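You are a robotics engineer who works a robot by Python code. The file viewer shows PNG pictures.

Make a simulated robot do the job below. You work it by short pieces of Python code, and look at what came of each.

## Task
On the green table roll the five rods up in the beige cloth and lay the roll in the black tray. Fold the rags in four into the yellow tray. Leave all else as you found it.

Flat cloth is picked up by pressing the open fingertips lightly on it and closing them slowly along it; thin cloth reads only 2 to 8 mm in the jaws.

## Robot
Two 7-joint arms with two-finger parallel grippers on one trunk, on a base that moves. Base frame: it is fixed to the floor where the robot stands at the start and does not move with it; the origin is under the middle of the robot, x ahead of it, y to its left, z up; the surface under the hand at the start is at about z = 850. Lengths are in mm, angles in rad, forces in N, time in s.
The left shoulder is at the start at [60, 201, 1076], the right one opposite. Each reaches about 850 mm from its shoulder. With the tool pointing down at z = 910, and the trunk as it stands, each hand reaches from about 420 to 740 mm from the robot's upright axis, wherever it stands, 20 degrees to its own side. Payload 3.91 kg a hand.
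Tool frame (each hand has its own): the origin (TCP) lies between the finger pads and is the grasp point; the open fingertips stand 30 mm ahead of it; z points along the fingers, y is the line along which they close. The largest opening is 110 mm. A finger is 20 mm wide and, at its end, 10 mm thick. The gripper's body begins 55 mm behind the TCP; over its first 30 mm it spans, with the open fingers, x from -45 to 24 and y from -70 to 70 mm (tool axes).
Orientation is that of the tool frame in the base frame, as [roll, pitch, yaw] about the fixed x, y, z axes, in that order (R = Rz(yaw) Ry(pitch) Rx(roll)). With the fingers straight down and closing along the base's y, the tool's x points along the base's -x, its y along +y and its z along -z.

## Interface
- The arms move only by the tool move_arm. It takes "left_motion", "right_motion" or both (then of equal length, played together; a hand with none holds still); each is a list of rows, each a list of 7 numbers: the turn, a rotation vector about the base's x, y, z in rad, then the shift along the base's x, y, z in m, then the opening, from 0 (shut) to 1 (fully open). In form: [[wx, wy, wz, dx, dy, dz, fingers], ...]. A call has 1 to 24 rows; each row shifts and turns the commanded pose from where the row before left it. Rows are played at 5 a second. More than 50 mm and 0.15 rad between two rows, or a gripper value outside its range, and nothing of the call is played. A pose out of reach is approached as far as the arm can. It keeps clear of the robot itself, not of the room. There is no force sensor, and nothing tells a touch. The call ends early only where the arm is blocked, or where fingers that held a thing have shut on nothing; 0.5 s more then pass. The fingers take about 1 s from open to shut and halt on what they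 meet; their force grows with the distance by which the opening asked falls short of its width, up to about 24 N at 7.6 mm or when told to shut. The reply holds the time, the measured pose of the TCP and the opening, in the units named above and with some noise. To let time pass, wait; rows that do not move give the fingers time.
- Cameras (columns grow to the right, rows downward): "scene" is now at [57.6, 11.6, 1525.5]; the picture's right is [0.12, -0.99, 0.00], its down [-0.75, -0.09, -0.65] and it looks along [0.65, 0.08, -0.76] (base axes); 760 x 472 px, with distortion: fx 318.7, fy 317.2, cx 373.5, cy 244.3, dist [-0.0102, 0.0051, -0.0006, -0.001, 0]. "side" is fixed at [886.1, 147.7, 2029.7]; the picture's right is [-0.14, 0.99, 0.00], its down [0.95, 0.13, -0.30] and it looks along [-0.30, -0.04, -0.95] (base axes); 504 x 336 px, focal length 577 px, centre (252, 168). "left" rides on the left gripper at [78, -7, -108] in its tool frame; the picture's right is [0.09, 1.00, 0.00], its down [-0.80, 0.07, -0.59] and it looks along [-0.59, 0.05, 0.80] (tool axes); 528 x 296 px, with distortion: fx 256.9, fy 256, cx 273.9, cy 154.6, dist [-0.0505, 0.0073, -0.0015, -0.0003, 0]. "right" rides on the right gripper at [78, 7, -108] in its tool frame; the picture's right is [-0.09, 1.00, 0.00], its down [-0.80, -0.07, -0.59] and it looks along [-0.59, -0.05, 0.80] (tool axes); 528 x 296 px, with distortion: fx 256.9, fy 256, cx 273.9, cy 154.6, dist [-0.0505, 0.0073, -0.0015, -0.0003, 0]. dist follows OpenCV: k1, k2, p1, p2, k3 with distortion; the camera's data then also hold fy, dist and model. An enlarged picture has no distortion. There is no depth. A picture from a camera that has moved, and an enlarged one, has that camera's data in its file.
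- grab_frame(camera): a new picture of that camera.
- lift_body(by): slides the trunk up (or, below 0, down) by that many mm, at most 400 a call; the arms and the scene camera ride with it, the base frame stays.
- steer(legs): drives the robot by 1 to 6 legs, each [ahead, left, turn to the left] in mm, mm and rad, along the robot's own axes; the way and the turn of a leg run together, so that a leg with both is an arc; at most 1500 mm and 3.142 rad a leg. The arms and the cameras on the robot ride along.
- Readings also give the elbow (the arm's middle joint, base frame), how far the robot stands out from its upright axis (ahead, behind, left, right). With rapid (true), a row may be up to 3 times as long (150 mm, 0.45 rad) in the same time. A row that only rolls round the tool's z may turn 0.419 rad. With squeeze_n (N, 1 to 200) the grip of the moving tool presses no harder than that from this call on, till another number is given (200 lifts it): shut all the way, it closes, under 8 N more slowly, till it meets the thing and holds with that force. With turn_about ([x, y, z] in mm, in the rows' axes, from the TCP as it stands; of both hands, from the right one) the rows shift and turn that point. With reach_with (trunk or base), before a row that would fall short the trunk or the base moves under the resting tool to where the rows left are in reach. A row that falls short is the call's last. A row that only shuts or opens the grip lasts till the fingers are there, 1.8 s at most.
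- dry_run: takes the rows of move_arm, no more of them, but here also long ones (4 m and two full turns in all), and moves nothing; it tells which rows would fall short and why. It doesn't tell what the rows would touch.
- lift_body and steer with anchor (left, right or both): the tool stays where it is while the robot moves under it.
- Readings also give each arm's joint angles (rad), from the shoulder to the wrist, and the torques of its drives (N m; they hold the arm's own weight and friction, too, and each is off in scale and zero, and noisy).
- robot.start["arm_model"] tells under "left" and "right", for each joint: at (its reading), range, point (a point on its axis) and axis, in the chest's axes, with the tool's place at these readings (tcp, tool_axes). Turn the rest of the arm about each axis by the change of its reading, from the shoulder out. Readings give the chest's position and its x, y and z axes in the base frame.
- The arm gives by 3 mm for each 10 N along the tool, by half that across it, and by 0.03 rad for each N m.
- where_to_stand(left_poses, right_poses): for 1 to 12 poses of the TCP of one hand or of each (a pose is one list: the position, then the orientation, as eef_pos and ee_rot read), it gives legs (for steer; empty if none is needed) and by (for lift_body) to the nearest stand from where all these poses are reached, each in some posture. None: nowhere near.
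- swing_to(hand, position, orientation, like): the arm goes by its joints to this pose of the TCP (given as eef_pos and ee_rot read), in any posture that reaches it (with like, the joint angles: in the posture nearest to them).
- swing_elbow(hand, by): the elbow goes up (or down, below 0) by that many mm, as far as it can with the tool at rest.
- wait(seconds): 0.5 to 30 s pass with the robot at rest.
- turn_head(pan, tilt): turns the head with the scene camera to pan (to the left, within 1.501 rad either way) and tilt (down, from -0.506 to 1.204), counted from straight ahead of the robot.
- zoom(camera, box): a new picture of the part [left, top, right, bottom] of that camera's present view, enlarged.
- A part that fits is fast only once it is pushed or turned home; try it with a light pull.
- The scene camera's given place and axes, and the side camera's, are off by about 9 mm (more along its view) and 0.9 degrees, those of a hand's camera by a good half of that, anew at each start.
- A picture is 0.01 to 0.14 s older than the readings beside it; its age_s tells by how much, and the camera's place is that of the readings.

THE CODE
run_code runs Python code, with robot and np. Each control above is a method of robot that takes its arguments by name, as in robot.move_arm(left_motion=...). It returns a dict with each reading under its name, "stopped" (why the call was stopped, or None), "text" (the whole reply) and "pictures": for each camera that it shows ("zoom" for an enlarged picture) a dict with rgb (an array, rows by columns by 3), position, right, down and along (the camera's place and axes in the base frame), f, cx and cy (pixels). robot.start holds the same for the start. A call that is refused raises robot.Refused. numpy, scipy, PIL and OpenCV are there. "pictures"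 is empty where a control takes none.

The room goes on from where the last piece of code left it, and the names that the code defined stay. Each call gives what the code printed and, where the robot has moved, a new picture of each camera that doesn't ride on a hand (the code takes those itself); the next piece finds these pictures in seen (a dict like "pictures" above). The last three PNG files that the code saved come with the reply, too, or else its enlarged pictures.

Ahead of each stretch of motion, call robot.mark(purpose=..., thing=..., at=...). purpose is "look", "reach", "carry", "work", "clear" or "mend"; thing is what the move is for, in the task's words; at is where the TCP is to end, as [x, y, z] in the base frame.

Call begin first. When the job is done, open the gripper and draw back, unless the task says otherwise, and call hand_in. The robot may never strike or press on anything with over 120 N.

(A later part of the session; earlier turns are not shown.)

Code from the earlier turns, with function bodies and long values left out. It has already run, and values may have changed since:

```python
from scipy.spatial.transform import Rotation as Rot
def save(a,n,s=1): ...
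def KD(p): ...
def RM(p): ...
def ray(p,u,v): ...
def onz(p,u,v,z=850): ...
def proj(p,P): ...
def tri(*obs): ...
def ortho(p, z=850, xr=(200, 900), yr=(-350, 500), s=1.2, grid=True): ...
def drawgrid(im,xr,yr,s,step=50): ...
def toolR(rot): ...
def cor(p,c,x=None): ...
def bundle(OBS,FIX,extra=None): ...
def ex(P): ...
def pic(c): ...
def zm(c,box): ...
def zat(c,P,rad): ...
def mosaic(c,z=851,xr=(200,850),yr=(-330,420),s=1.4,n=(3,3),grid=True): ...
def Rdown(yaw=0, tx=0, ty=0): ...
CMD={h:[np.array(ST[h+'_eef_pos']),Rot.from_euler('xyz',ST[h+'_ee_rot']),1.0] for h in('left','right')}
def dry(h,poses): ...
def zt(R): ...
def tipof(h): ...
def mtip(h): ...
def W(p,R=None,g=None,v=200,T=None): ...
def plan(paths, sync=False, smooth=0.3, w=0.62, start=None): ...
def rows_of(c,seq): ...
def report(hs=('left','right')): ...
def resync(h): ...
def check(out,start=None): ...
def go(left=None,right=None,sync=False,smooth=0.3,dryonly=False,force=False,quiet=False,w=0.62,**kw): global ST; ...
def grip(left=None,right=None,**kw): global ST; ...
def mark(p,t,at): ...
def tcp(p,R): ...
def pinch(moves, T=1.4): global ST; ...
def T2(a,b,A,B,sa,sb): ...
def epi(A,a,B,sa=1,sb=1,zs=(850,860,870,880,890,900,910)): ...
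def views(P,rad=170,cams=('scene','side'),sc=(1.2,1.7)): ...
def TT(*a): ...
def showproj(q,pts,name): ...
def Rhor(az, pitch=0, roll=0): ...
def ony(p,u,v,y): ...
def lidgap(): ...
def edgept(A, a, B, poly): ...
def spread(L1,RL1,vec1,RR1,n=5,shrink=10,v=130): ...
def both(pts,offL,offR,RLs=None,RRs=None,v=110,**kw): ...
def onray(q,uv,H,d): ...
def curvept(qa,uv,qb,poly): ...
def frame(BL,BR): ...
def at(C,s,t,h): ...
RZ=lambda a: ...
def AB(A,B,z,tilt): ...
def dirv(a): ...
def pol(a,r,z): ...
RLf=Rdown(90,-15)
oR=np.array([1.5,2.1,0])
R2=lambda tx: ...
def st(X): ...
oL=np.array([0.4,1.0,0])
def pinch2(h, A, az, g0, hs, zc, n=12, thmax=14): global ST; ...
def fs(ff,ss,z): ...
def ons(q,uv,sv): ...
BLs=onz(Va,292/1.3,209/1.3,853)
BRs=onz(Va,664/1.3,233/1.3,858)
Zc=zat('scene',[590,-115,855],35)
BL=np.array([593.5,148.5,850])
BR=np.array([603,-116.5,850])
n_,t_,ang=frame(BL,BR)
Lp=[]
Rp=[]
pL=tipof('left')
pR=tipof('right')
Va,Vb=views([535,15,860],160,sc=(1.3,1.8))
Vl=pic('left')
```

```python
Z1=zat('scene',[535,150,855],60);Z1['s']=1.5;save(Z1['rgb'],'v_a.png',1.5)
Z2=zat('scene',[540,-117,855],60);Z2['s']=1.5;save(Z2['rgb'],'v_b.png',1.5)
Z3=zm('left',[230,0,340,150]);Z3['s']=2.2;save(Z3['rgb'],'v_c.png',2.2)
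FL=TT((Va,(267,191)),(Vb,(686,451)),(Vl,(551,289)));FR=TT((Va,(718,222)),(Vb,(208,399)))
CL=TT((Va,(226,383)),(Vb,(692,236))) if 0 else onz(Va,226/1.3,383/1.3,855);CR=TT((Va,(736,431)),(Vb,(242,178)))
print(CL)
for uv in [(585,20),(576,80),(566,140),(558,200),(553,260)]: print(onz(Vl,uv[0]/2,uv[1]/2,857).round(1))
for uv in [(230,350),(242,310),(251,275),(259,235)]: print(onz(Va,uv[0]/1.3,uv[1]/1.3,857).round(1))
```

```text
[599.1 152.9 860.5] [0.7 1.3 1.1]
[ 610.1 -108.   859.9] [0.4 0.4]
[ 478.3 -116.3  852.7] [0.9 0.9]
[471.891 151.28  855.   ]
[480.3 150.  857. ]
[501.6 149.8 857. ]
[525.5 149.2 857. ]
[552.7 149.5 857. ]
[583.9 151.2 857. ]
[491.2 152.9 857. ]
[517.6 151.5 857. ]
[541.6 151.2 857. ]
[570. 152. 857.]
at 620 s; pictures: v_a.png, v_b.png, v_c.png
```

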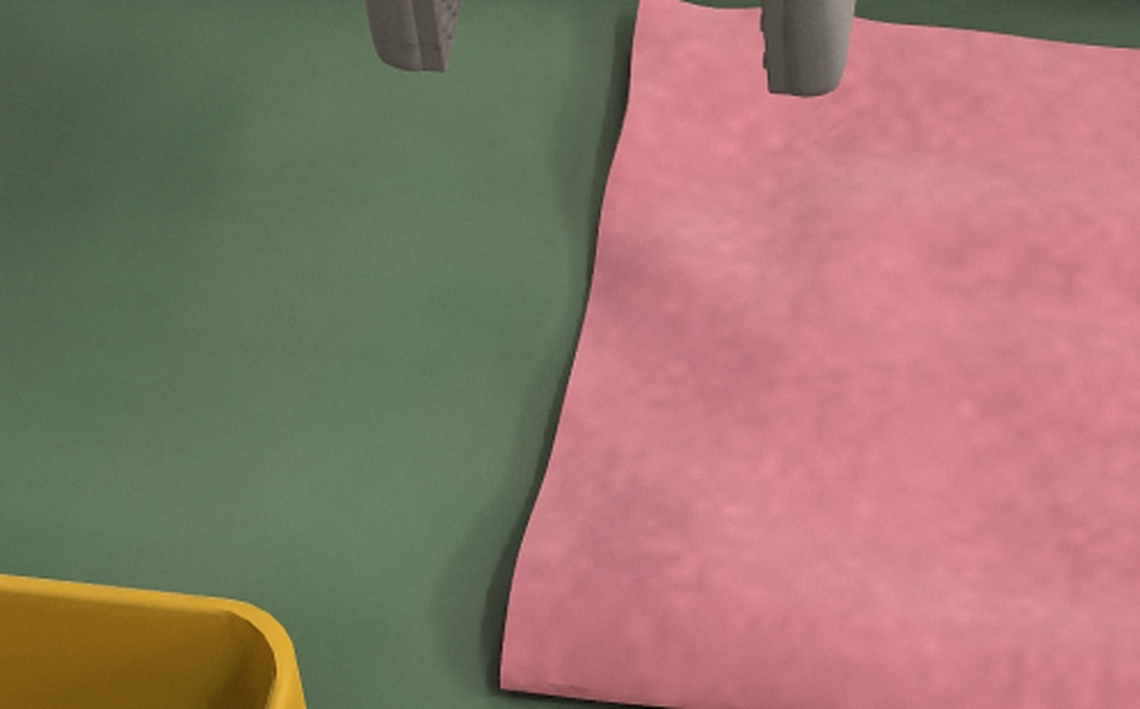

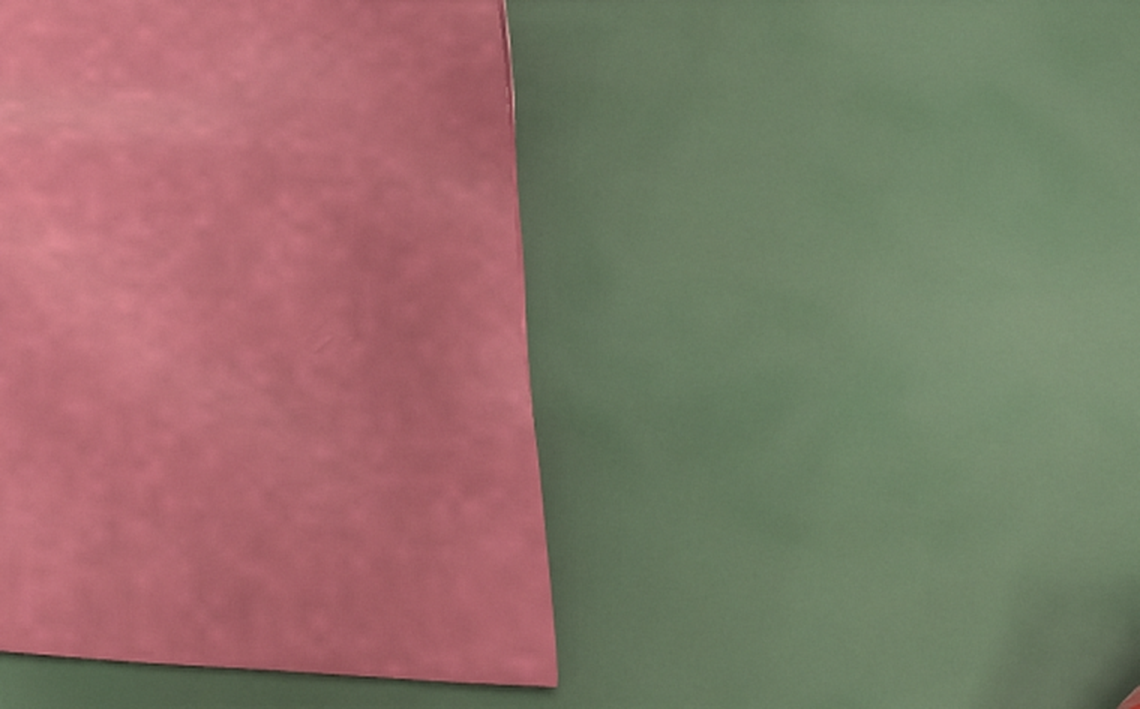

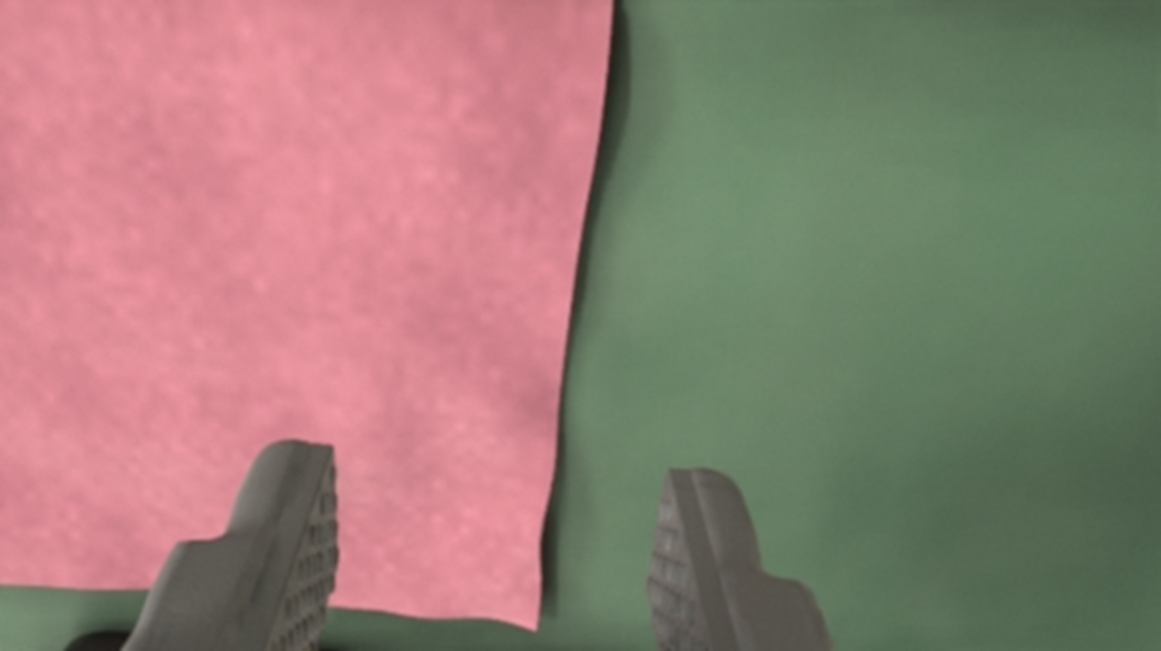

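```python
def pre2(h,A,az,g0,hs,zc):
    d=dirv(az);yaw=az-90;cur=CMD[h][1]
    base=min([Rdown(yaw),Rdown(yaw+180)],key=lambda r:(r*cur.inv()).magnitude())
    th=np.arcsin(hs/g0);Rt=Rot.from_rotvec(np.cross([0,0,1.],d)*th)
    return np.array([A[0],A[1],zc])+Rt.apply(d)*g0/2,Rt*base
for uv in [(513,110),(523,290),(534,430),(546,580)]: print(onz(Z2,uv[0]/1.5,uv[1]/1.5,857).round(1),onz(Z2,uv[0]/1.5,uv[1]/1.5,852).round(1))
A=np.array([543,-80,0.])+oL
p0,R0_=pre2('left',A,-88,43,3,852.2)
mark('reach','pink rag',tcp(p0,R0_))
go(left=[W(p0+[0,40,62],R0_,43,v=170),W(p0+[0,0,18],R0_,43,v=90)])
Z3=zm('left',[190,40,360,170]);Z3['s']=2.2;save(Z3['rgb'],'v_c.png',2.2)
R=CMD['left'][1];p=mtip('left')
for sg in(-1,1):
    q=p+R.apply([0,sg*21.5,0]);q[2]=853;print(q,proj(Z3,[q+[-10,0,0],q+[10,0,0]])*2.2)
```

```text
[ 582.1 -110.8  857. ] [ 586.  -111.7  852. ]
[ 546.3 -111.5  857. ] [ 550.  -112.5  852. ]
[ 520.  -112.6  857. ] [ 523.4 -113.6  852. ]
[ 493.  -113.8  857. ] [ 496.2 -114.7  852. ]
left tip [ 544.7 -100.7  867.7] err [ 0.5 -0.3 -1. ] rot err 0.006 open 44.6 elbow [321.0, 59.0, 1237.0] q [-0.63  1.26 -0.14  0.95 -0.24  1.17  0.73] tau [ -8.4 -14.7   0.7  -4.4  -0.1  -0.    0. ]
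t 623.1 out [670.0, 290.0, 300.0, 370.0] chest [2.9, -1.1, 1075.7] base [-3.0, -1.9, -0.001]
[ 545.424 -122.148  853.   ] [[368.524 261.051]
 [364.537 402.238]]
[543.927 -79.279 853.   ] [[706.934 280.205]
 [680.194 416.447]]
at 623 s; pictures: scene, side, v_c.png
```

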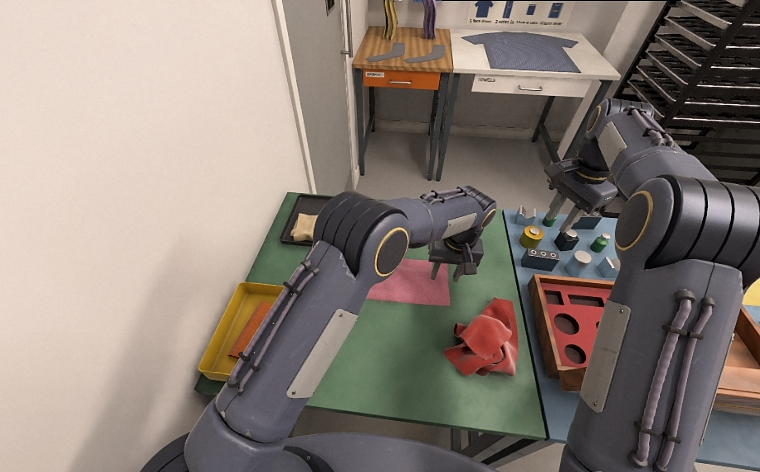

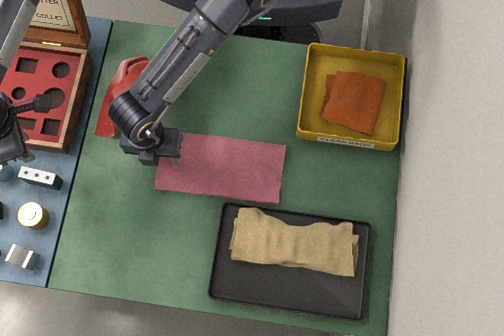

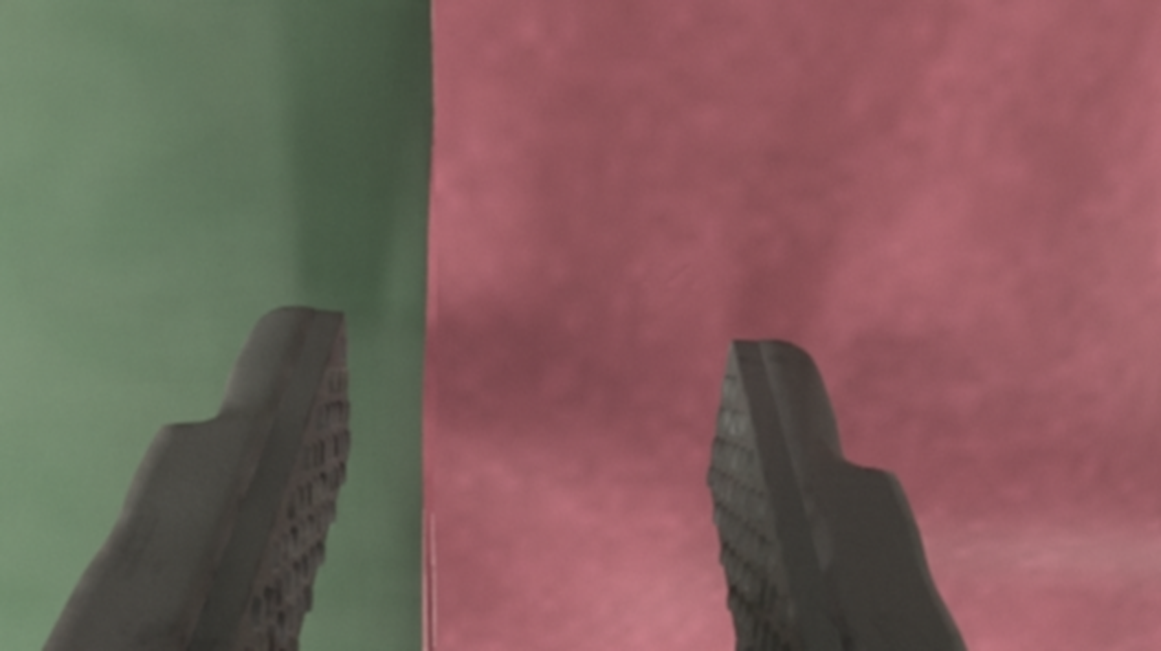

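```python
go(left=[W(p0,R0_,43,v=35)],smooth=0.2)
pinch2('left',A,-88,43,3,852.2,n=11,thmax=12)
Z3=zm('left',[190,30,360,170]);Z3['s']=2.2;save(Z3['rgb'],'v_c.png',2.2)
Va,Vb=views([540,-70,865],95,sc=(1.3,1.8))
```

```text
left tip [ 544.5 -101.2  852.1] err [ 0.3 -0.8  1.4] rot err 0.007 open 44.4 elbow [324.0, 57.0, 1230.0] q [-0.62  1.29 -0.14  0.96 -0.24  1.14  0.74] tau [ -6.6 -11.8   0.7  -3.6   0.   -0.3   0. ]
t 624.2 out [670.0, 290.0, 300.0, 370.0] chest [2.5, -1.0, 1075.9] base [-3.0, -1.9, -0.001]
open 6.0 None
at 627 s; pictures: scene, side, v_c.png, v_scene.png, v_side.png
```

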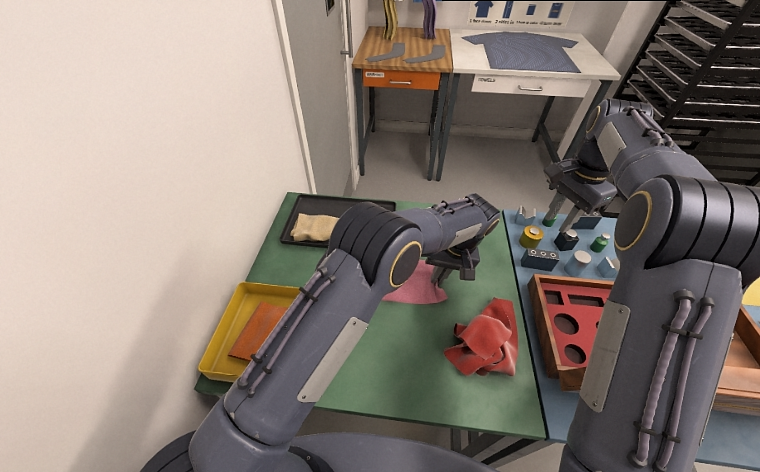

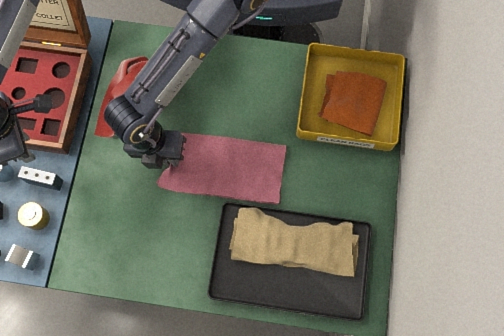

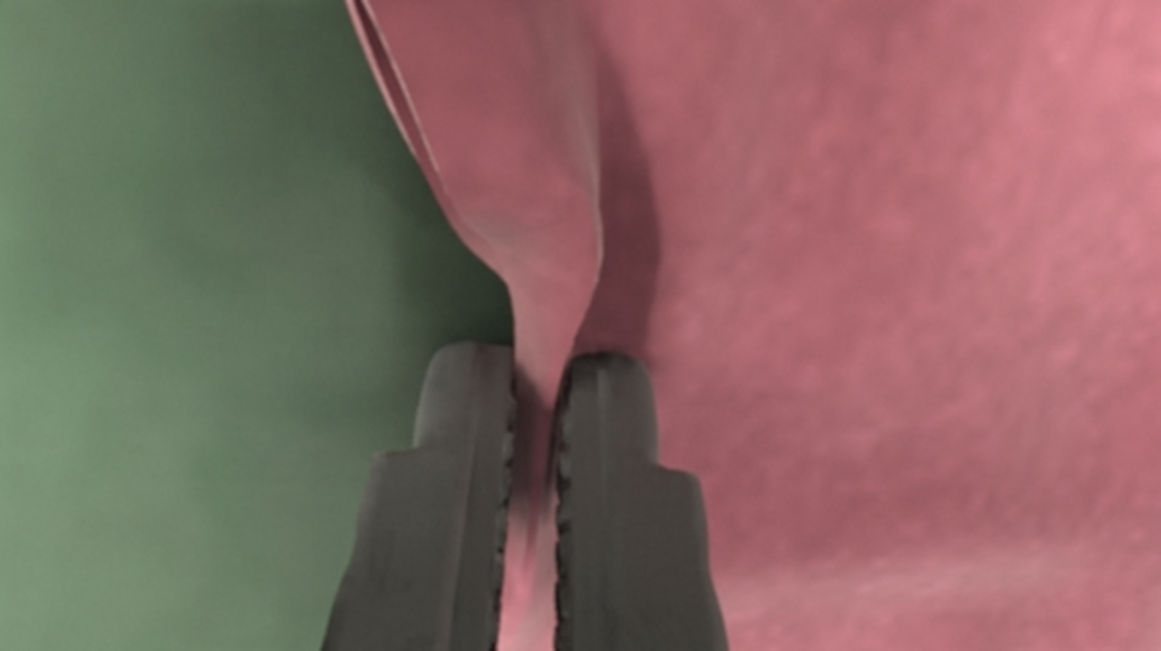

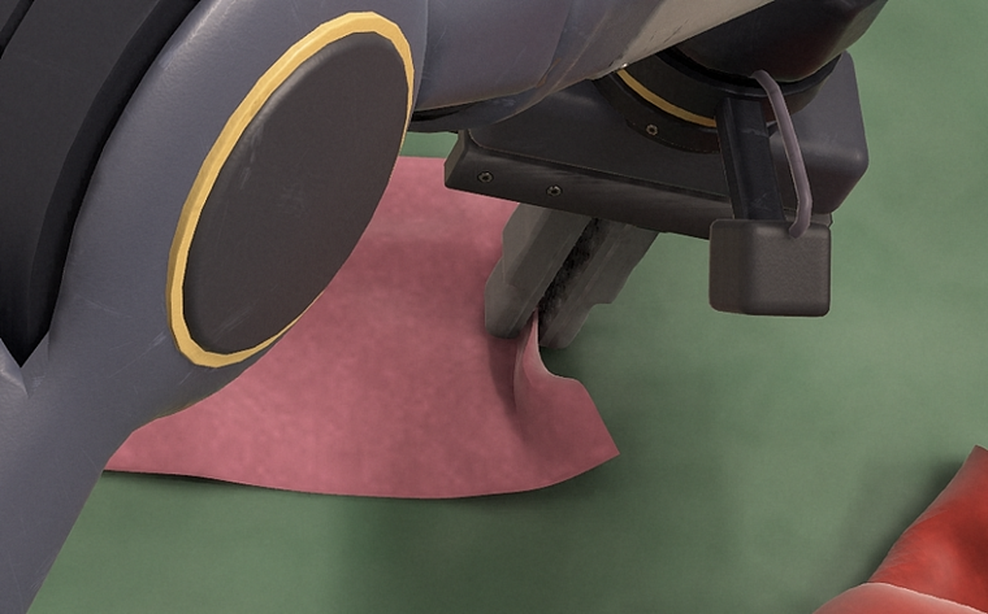

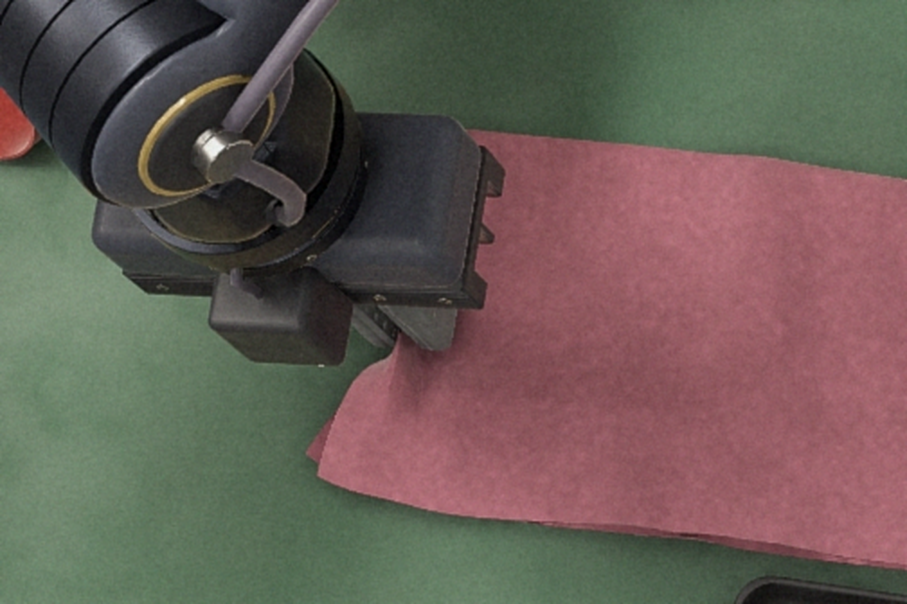

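```python
C0=np.array([A[0],A[1],850.])
def arc(dt,h,lean,ds=0): return dict(p=C0+dt*t_+ds*n_+[0,0,h],R=RZ(ang)*Rdown(0,-lean))
mark('work','pink rag',tcp(arc(190,16,30)['p'],arc(190,16,30)['R']))
go(left=[W(**arc(8,35,-8),v=60),W(**arc(35,72,3),v=80),W(**arc(75,92,15),v=80)])
Z3=zm('left',[130,0,420,190]);Z3['s']=2.2;save(Z3['rgb'],'v_c.png',2.2)
Va,Vb=views([540,0,900],125,sc=(1.3,1.8))
```

```text
left tip [541.1  -5.  940. ] err [ 0.4 -1.  -2. ] rot err 0.005 open 5.5 elbow [299.0, 198.0, 1315.0] q [-0.34  0.85 -0.01  1.36 -0.1   0.95  0.44] tau [ -8.9 -11.9   1.8  -4.6   0.3  -0.2   0.1]
t 630.2 out [670.0, 290.0, 290.0, 370.0] chest [2.9, -0.6, 1075.7] base [-3.0, -1.9, -0.001]
at 630 s; pictures: scene, side, v_c.png, v_scene.png, v_side.png
```

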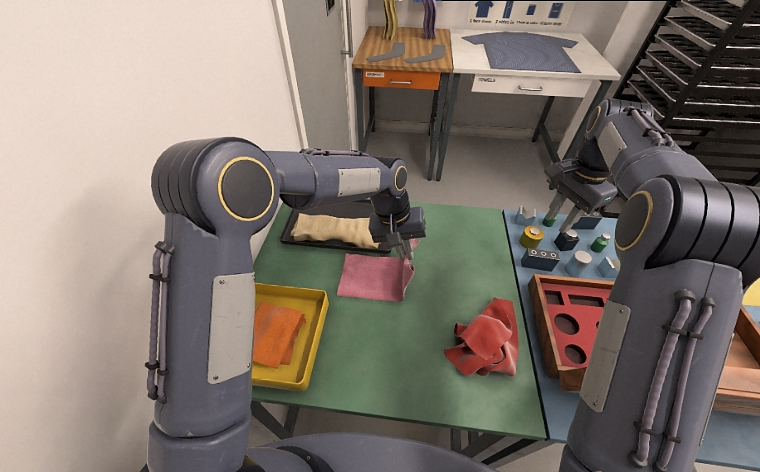

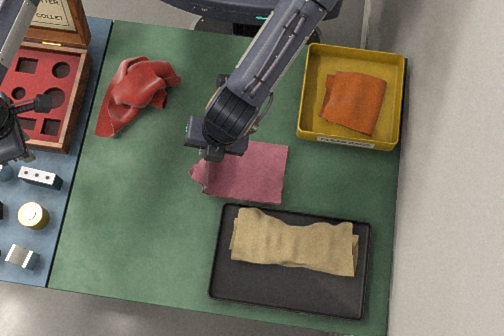

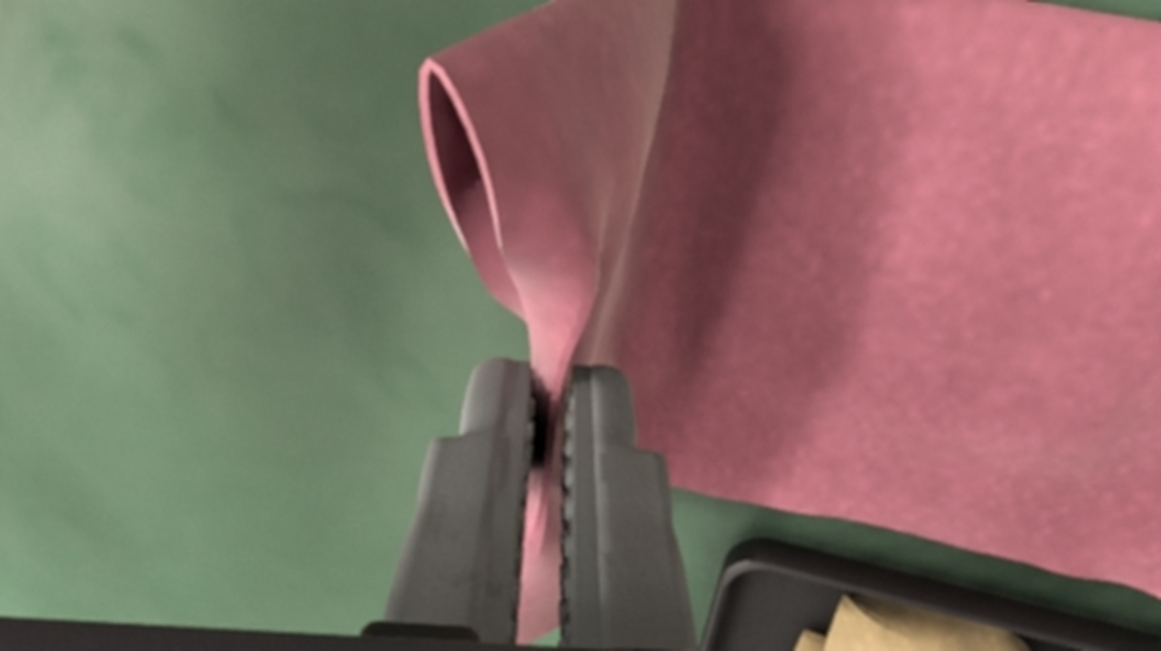

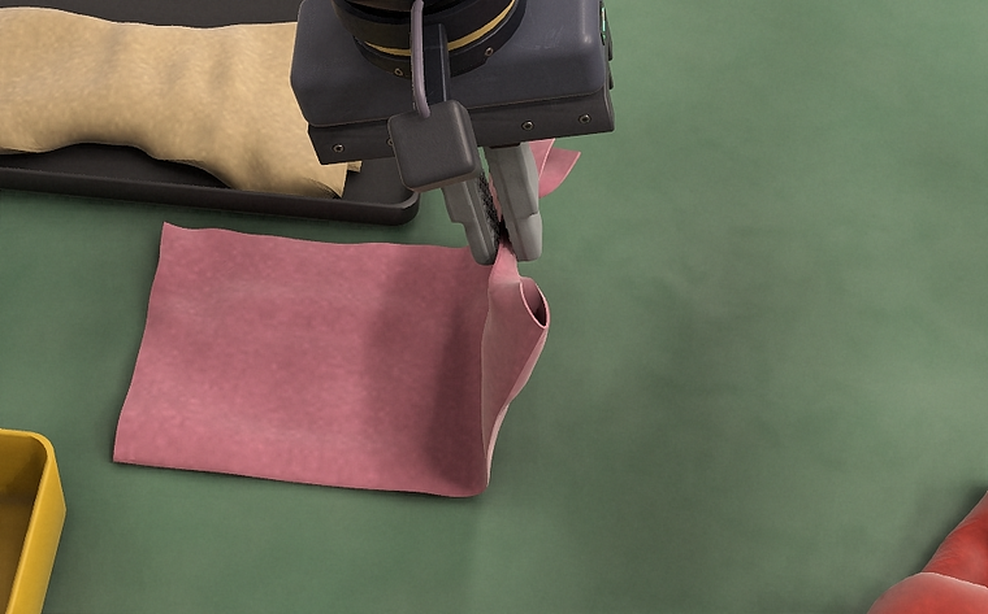

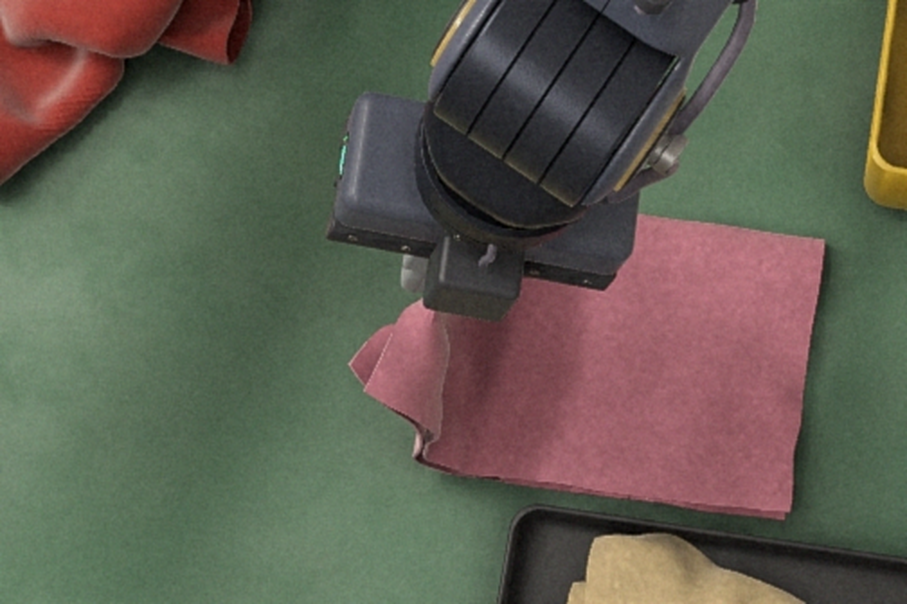

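```python
CL=TT((Va,(113,460)),(Vb,(825,239)));FL=TT((Va,(163,222)),(Vb,(792,511)))
kn=TT((Va,(545,329)),(Z3,(429,61)));kf=TT((Va,(580,152)),(Vb,(349,366)))
go(left=[W(**arc(118,90,26),v=70),W(**arc(156,66,34),v=70)])
Z3=zm('left',[130,0,420,190]);Z3['s']=2.2;save(Z3['rgb'],'v_c.png',2.2)
Va,Vb=views([540,60,890],115,sc=(1.3,1.8))
```

```text
[471.1 155.4 856.1] [0.2 0.2]
[599.8 158.  861.3] [0.1 0.1]
[484.  -19.4 963.4] [0.4 0.4]
[588.6 -30.7 949.6] [0.7 0.7]
left tip [537.6  76.  914.7] err [-0.2 -0.9 -1.3] rot err 0.007 open 4.8 elbow [297.0, 311.0, 1290.0] q [ 0.12  0.78  0.21  1.52  0.13  0.83 -0.03] tau [ -8.6 -11.7   2.7  -3.8   0.6   0.1   0.1]
t 632.4 out [670.0, 290.0, 380.0, 370.0] chest [2.9, -0.1, 1075.7] base [-3.0, -1.9, -0.001]
at 632 s; pictures: scene, side, v_c.png, v_scene.png, v_side.png
```

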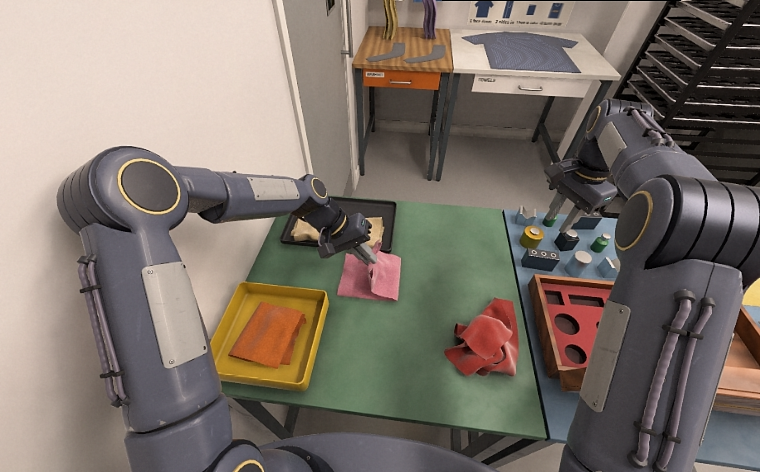

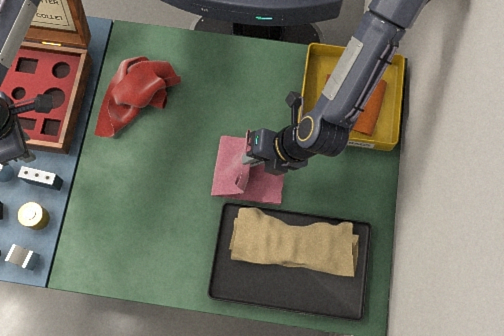

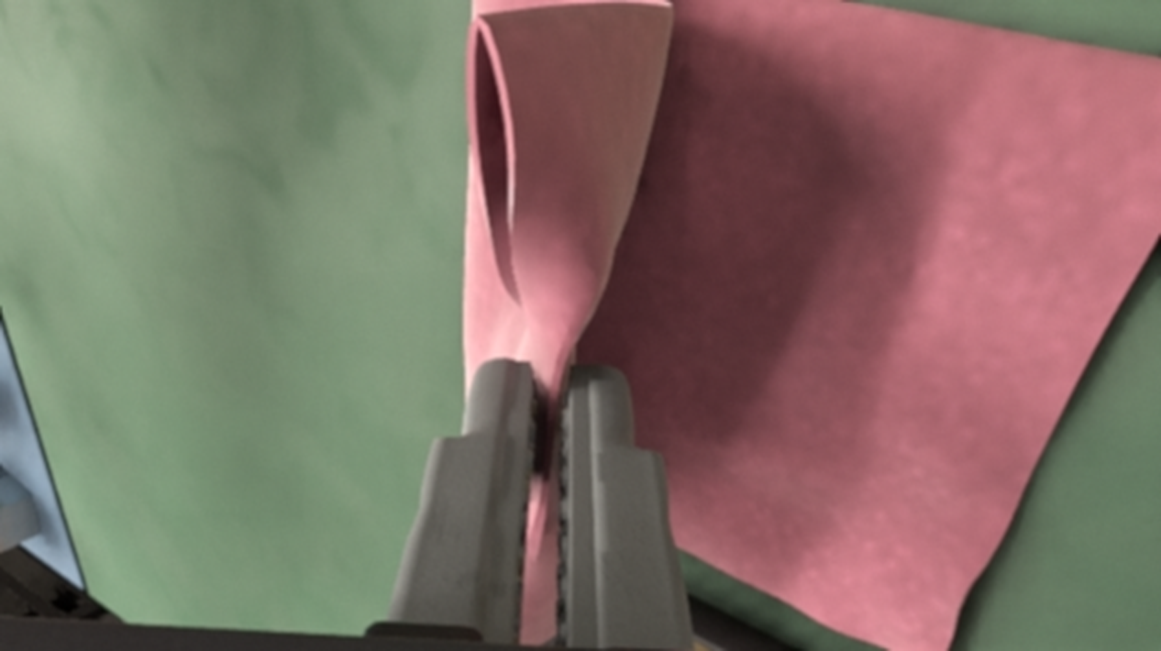

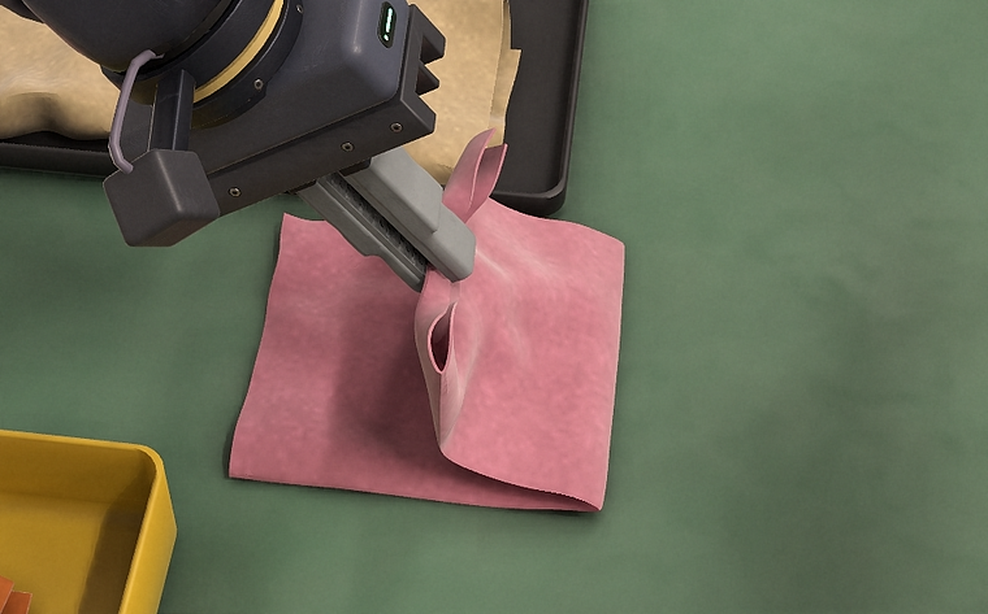

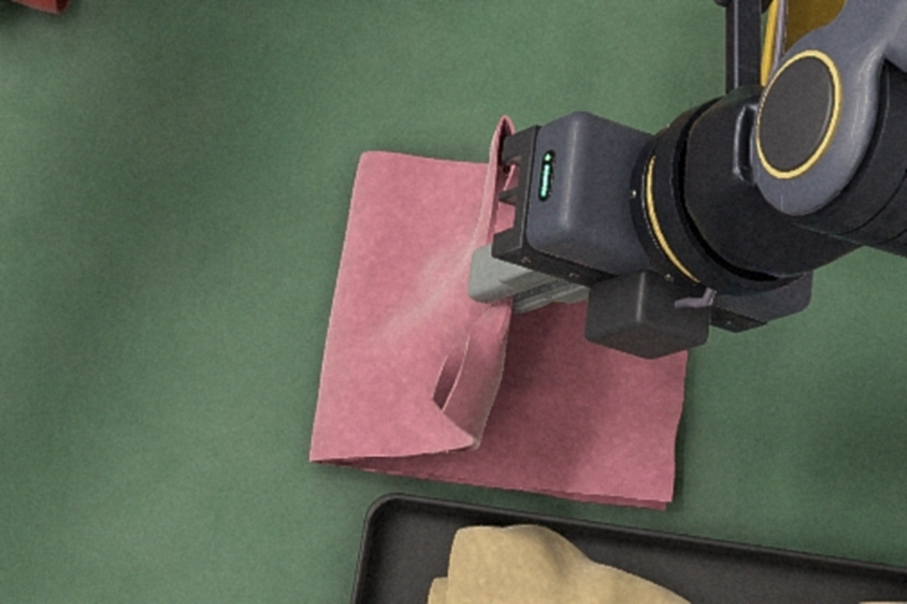

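```python
go(left=[W(**arc(184,40,29,1),v=60),W(**arc(197,21,27,1),v=45)])
Z3=zm('left',[130,0,420,190]);Z3['s']=2.2;save(Z3['rgb'],'v_c.png',2.2)
Va,Vb=views([540,85,875],100,sc=(1.3,1.8))
```

```text
left tip [537.3 116.8 869.2] err [-0.1 -1.1 -1.8] rot err 0.004 open 4.8 elbow [307.0, 308.0, 1281.0] q [ 0.12  0.83  0.12  1.52  0.04  0.78 -0.04] tau [ -8.9 -12.5   2.4  -3.2   0.4   0.    0.1]
t 634.3 out [670.0, 290.0, 380.0, 370.0] chest [2.9, -0.1, 1075.7] base [-3.0, -1.9, -0.001]
at 634 s; pictures: scene, side, v_c.png, v_scene.png, v_side.png
```

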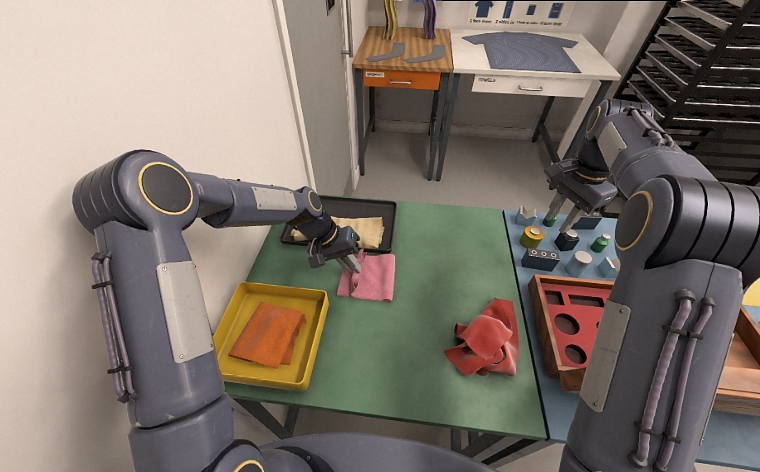

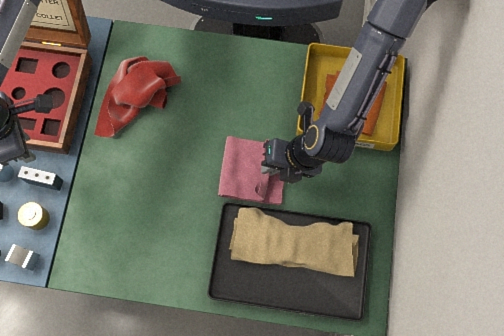

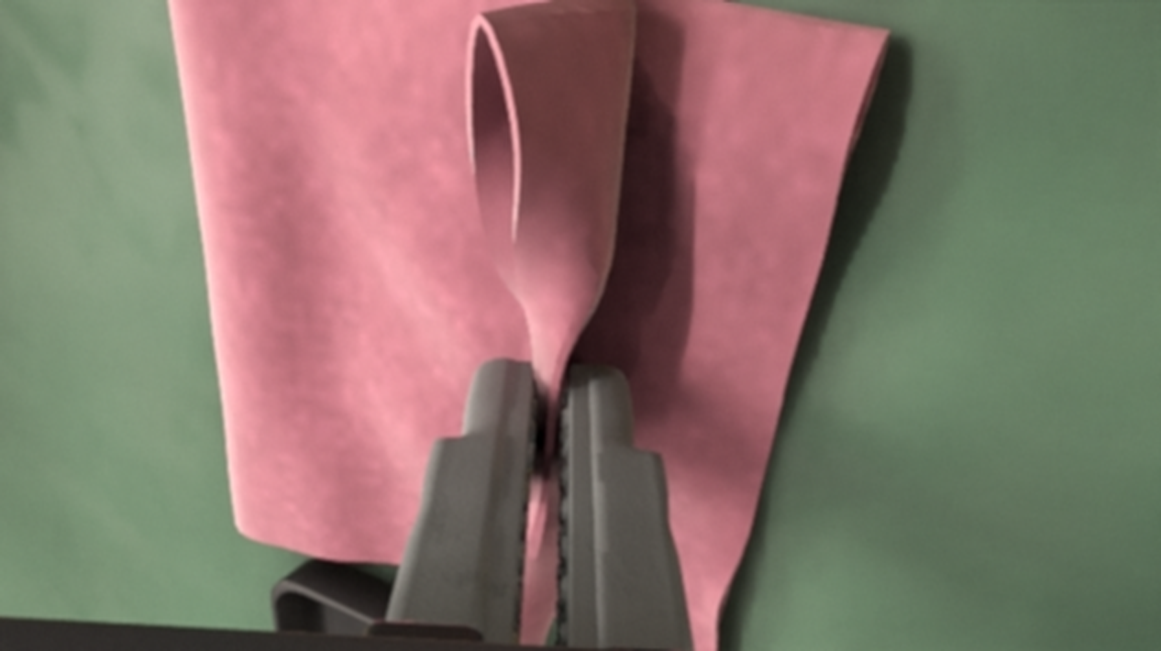

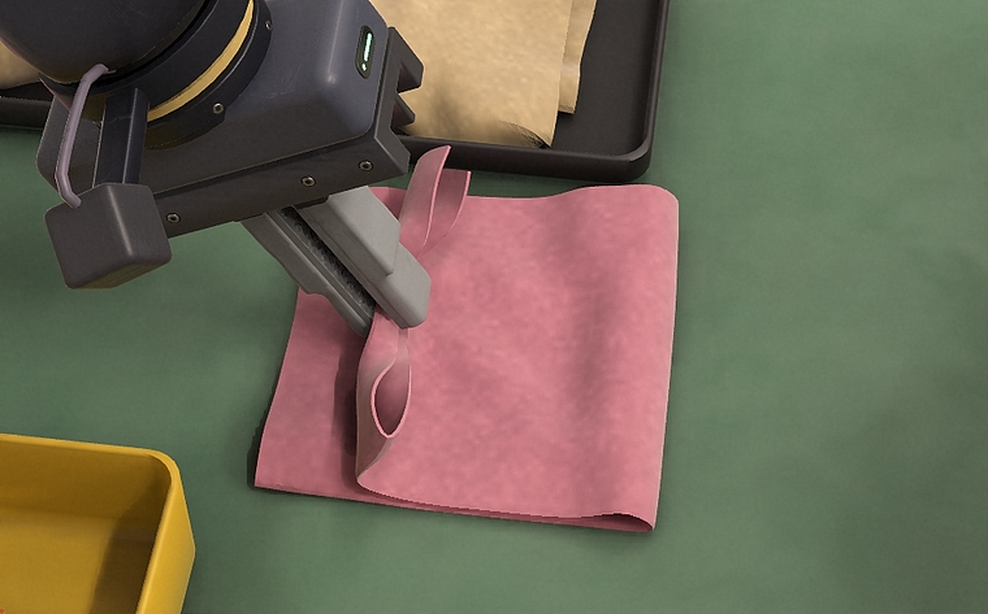

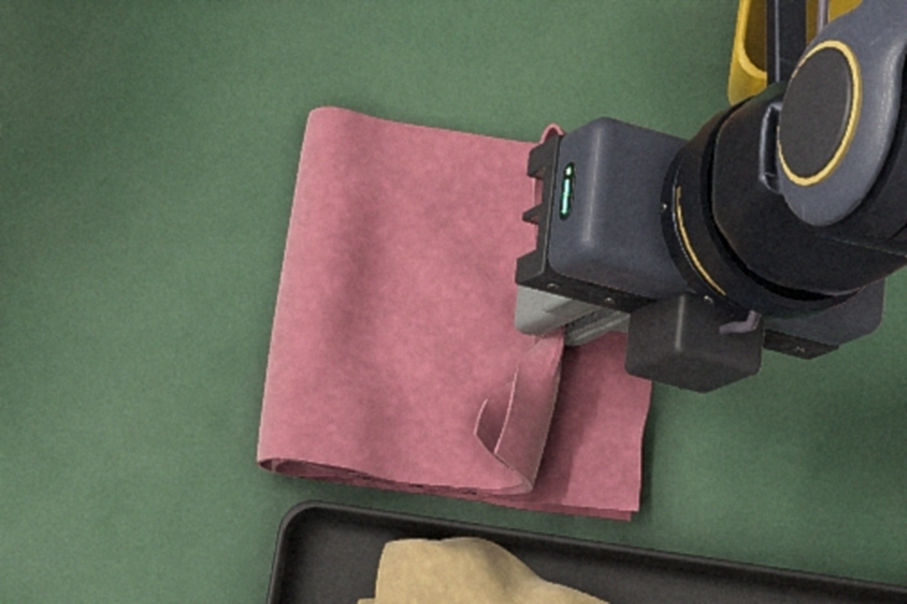

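```python
go(left=[W(**arc(208,26,26,1),g=24,T=1.0)])
Z3=zm('left',[130,0,420,190]);Z3['s']=2.2;save(Z3['rgb'],'v_c.png',2.2)
Va,Vb=views([540,95,875],100,sc=(1.3,1.8))
```

```text
left tip [537.4 128.4 874.7] err [ 0.5 -0.5 -1.3] rot err 0.007 open 24.2 elbow [303.0, 311.0, 1284.0] q [ 0.13  0.81  0.11  1.52  0.04  0.81 -0.04] tau [ -8.1 -11.9   2.6  -3.6   0.5   0.1   0. ]
t 635.7 out [670.0, 290.0, 380.0, 370.0] chest [2.9, -0.0, 1075.7] base [-3.0, -1.9, -0.001]
at 636 s; pictures: scene, side, v_c.png, v_scene.png, v_side.png
```

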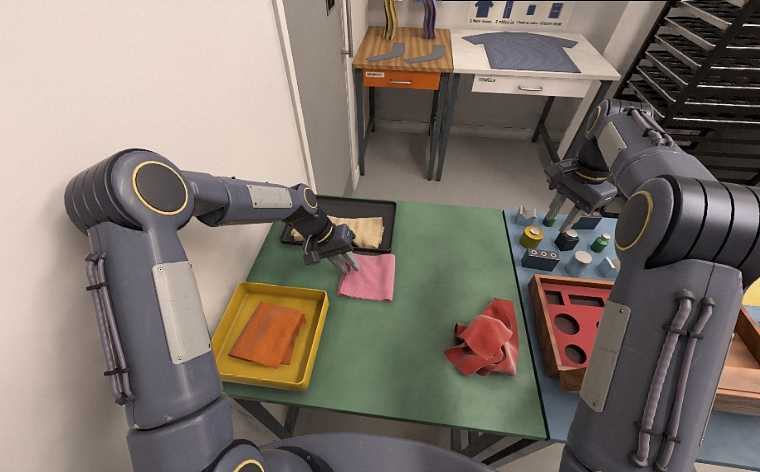

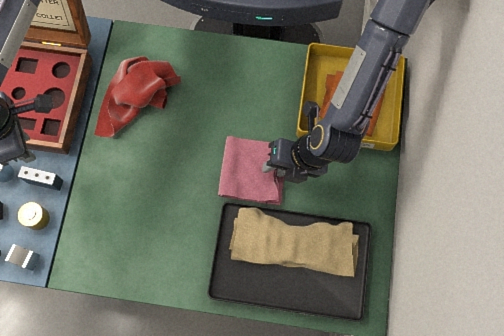

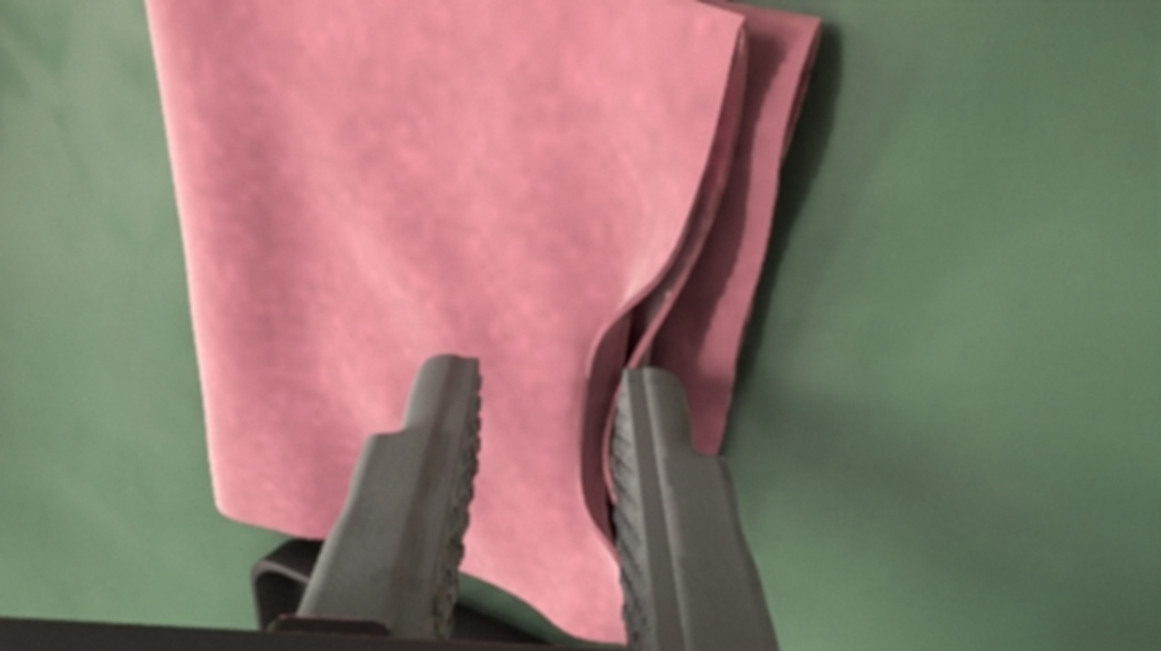

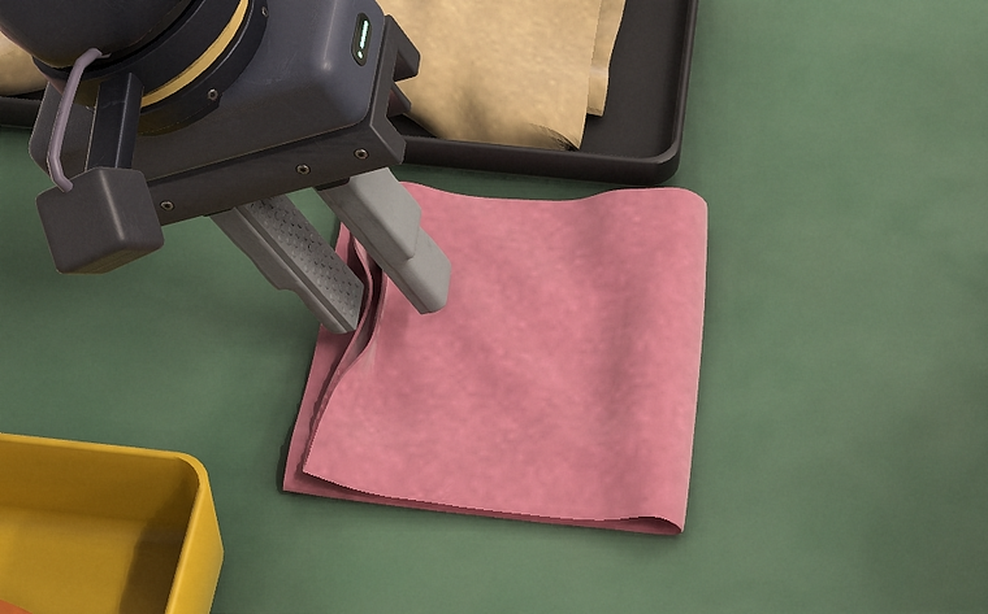

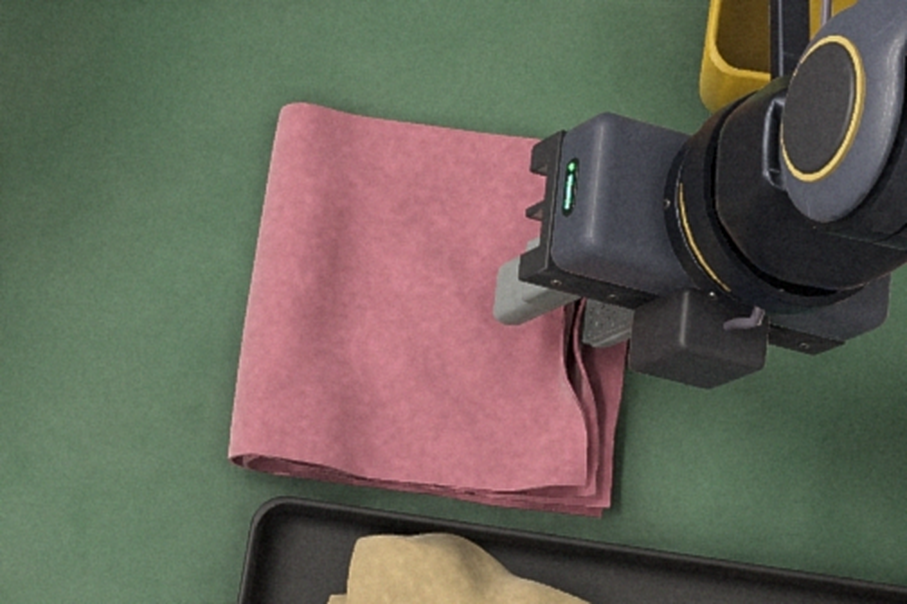

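```python
A2=np.array([537,69,0.])+oL
p0,R0_=pre2('left',A2,-88,49,4,853)
mark('clear','pink rag',tcp(p0+[0,0,50],R0_))
go(left=[W(**arc(222,22,23,1),g=24,v=45),W(**arc(246,22,17,1),g=24,v=55),W(**arc(236,55,10,1),g=32,v=110),W(p0+[0,0,50],R0_,49,v=150)])
Z3=zm('left',[130,0,420,190]);Z3['s']=2.2;save(Z3['rgb'],'v_c.png',2.2)
Va,Vb=views([540,90,865],100,sc=(1.3,1.8))
```

```text
left tip [538.3  43.8 899.1] err [ 0.1 -1.8 -1.9] rot err 0.008 open 49.5 elbow [304.0, 148.0, 1304.0] q [-0.48  0.95 -0.19  1.34 -0.28  1.04  0.56] tau [ -7.8 -12.7   1.   -4.    0.   -0.    0. ]
t 638.5 out [670.0, 290.0, 300.0, 370.0] chest [2.9, -0.8, 1075.7] base [-3.0, -1.9, -0.001]
at 639 s; pictures: scene, side, v_c.png, v_scene.png, v_side.png
```

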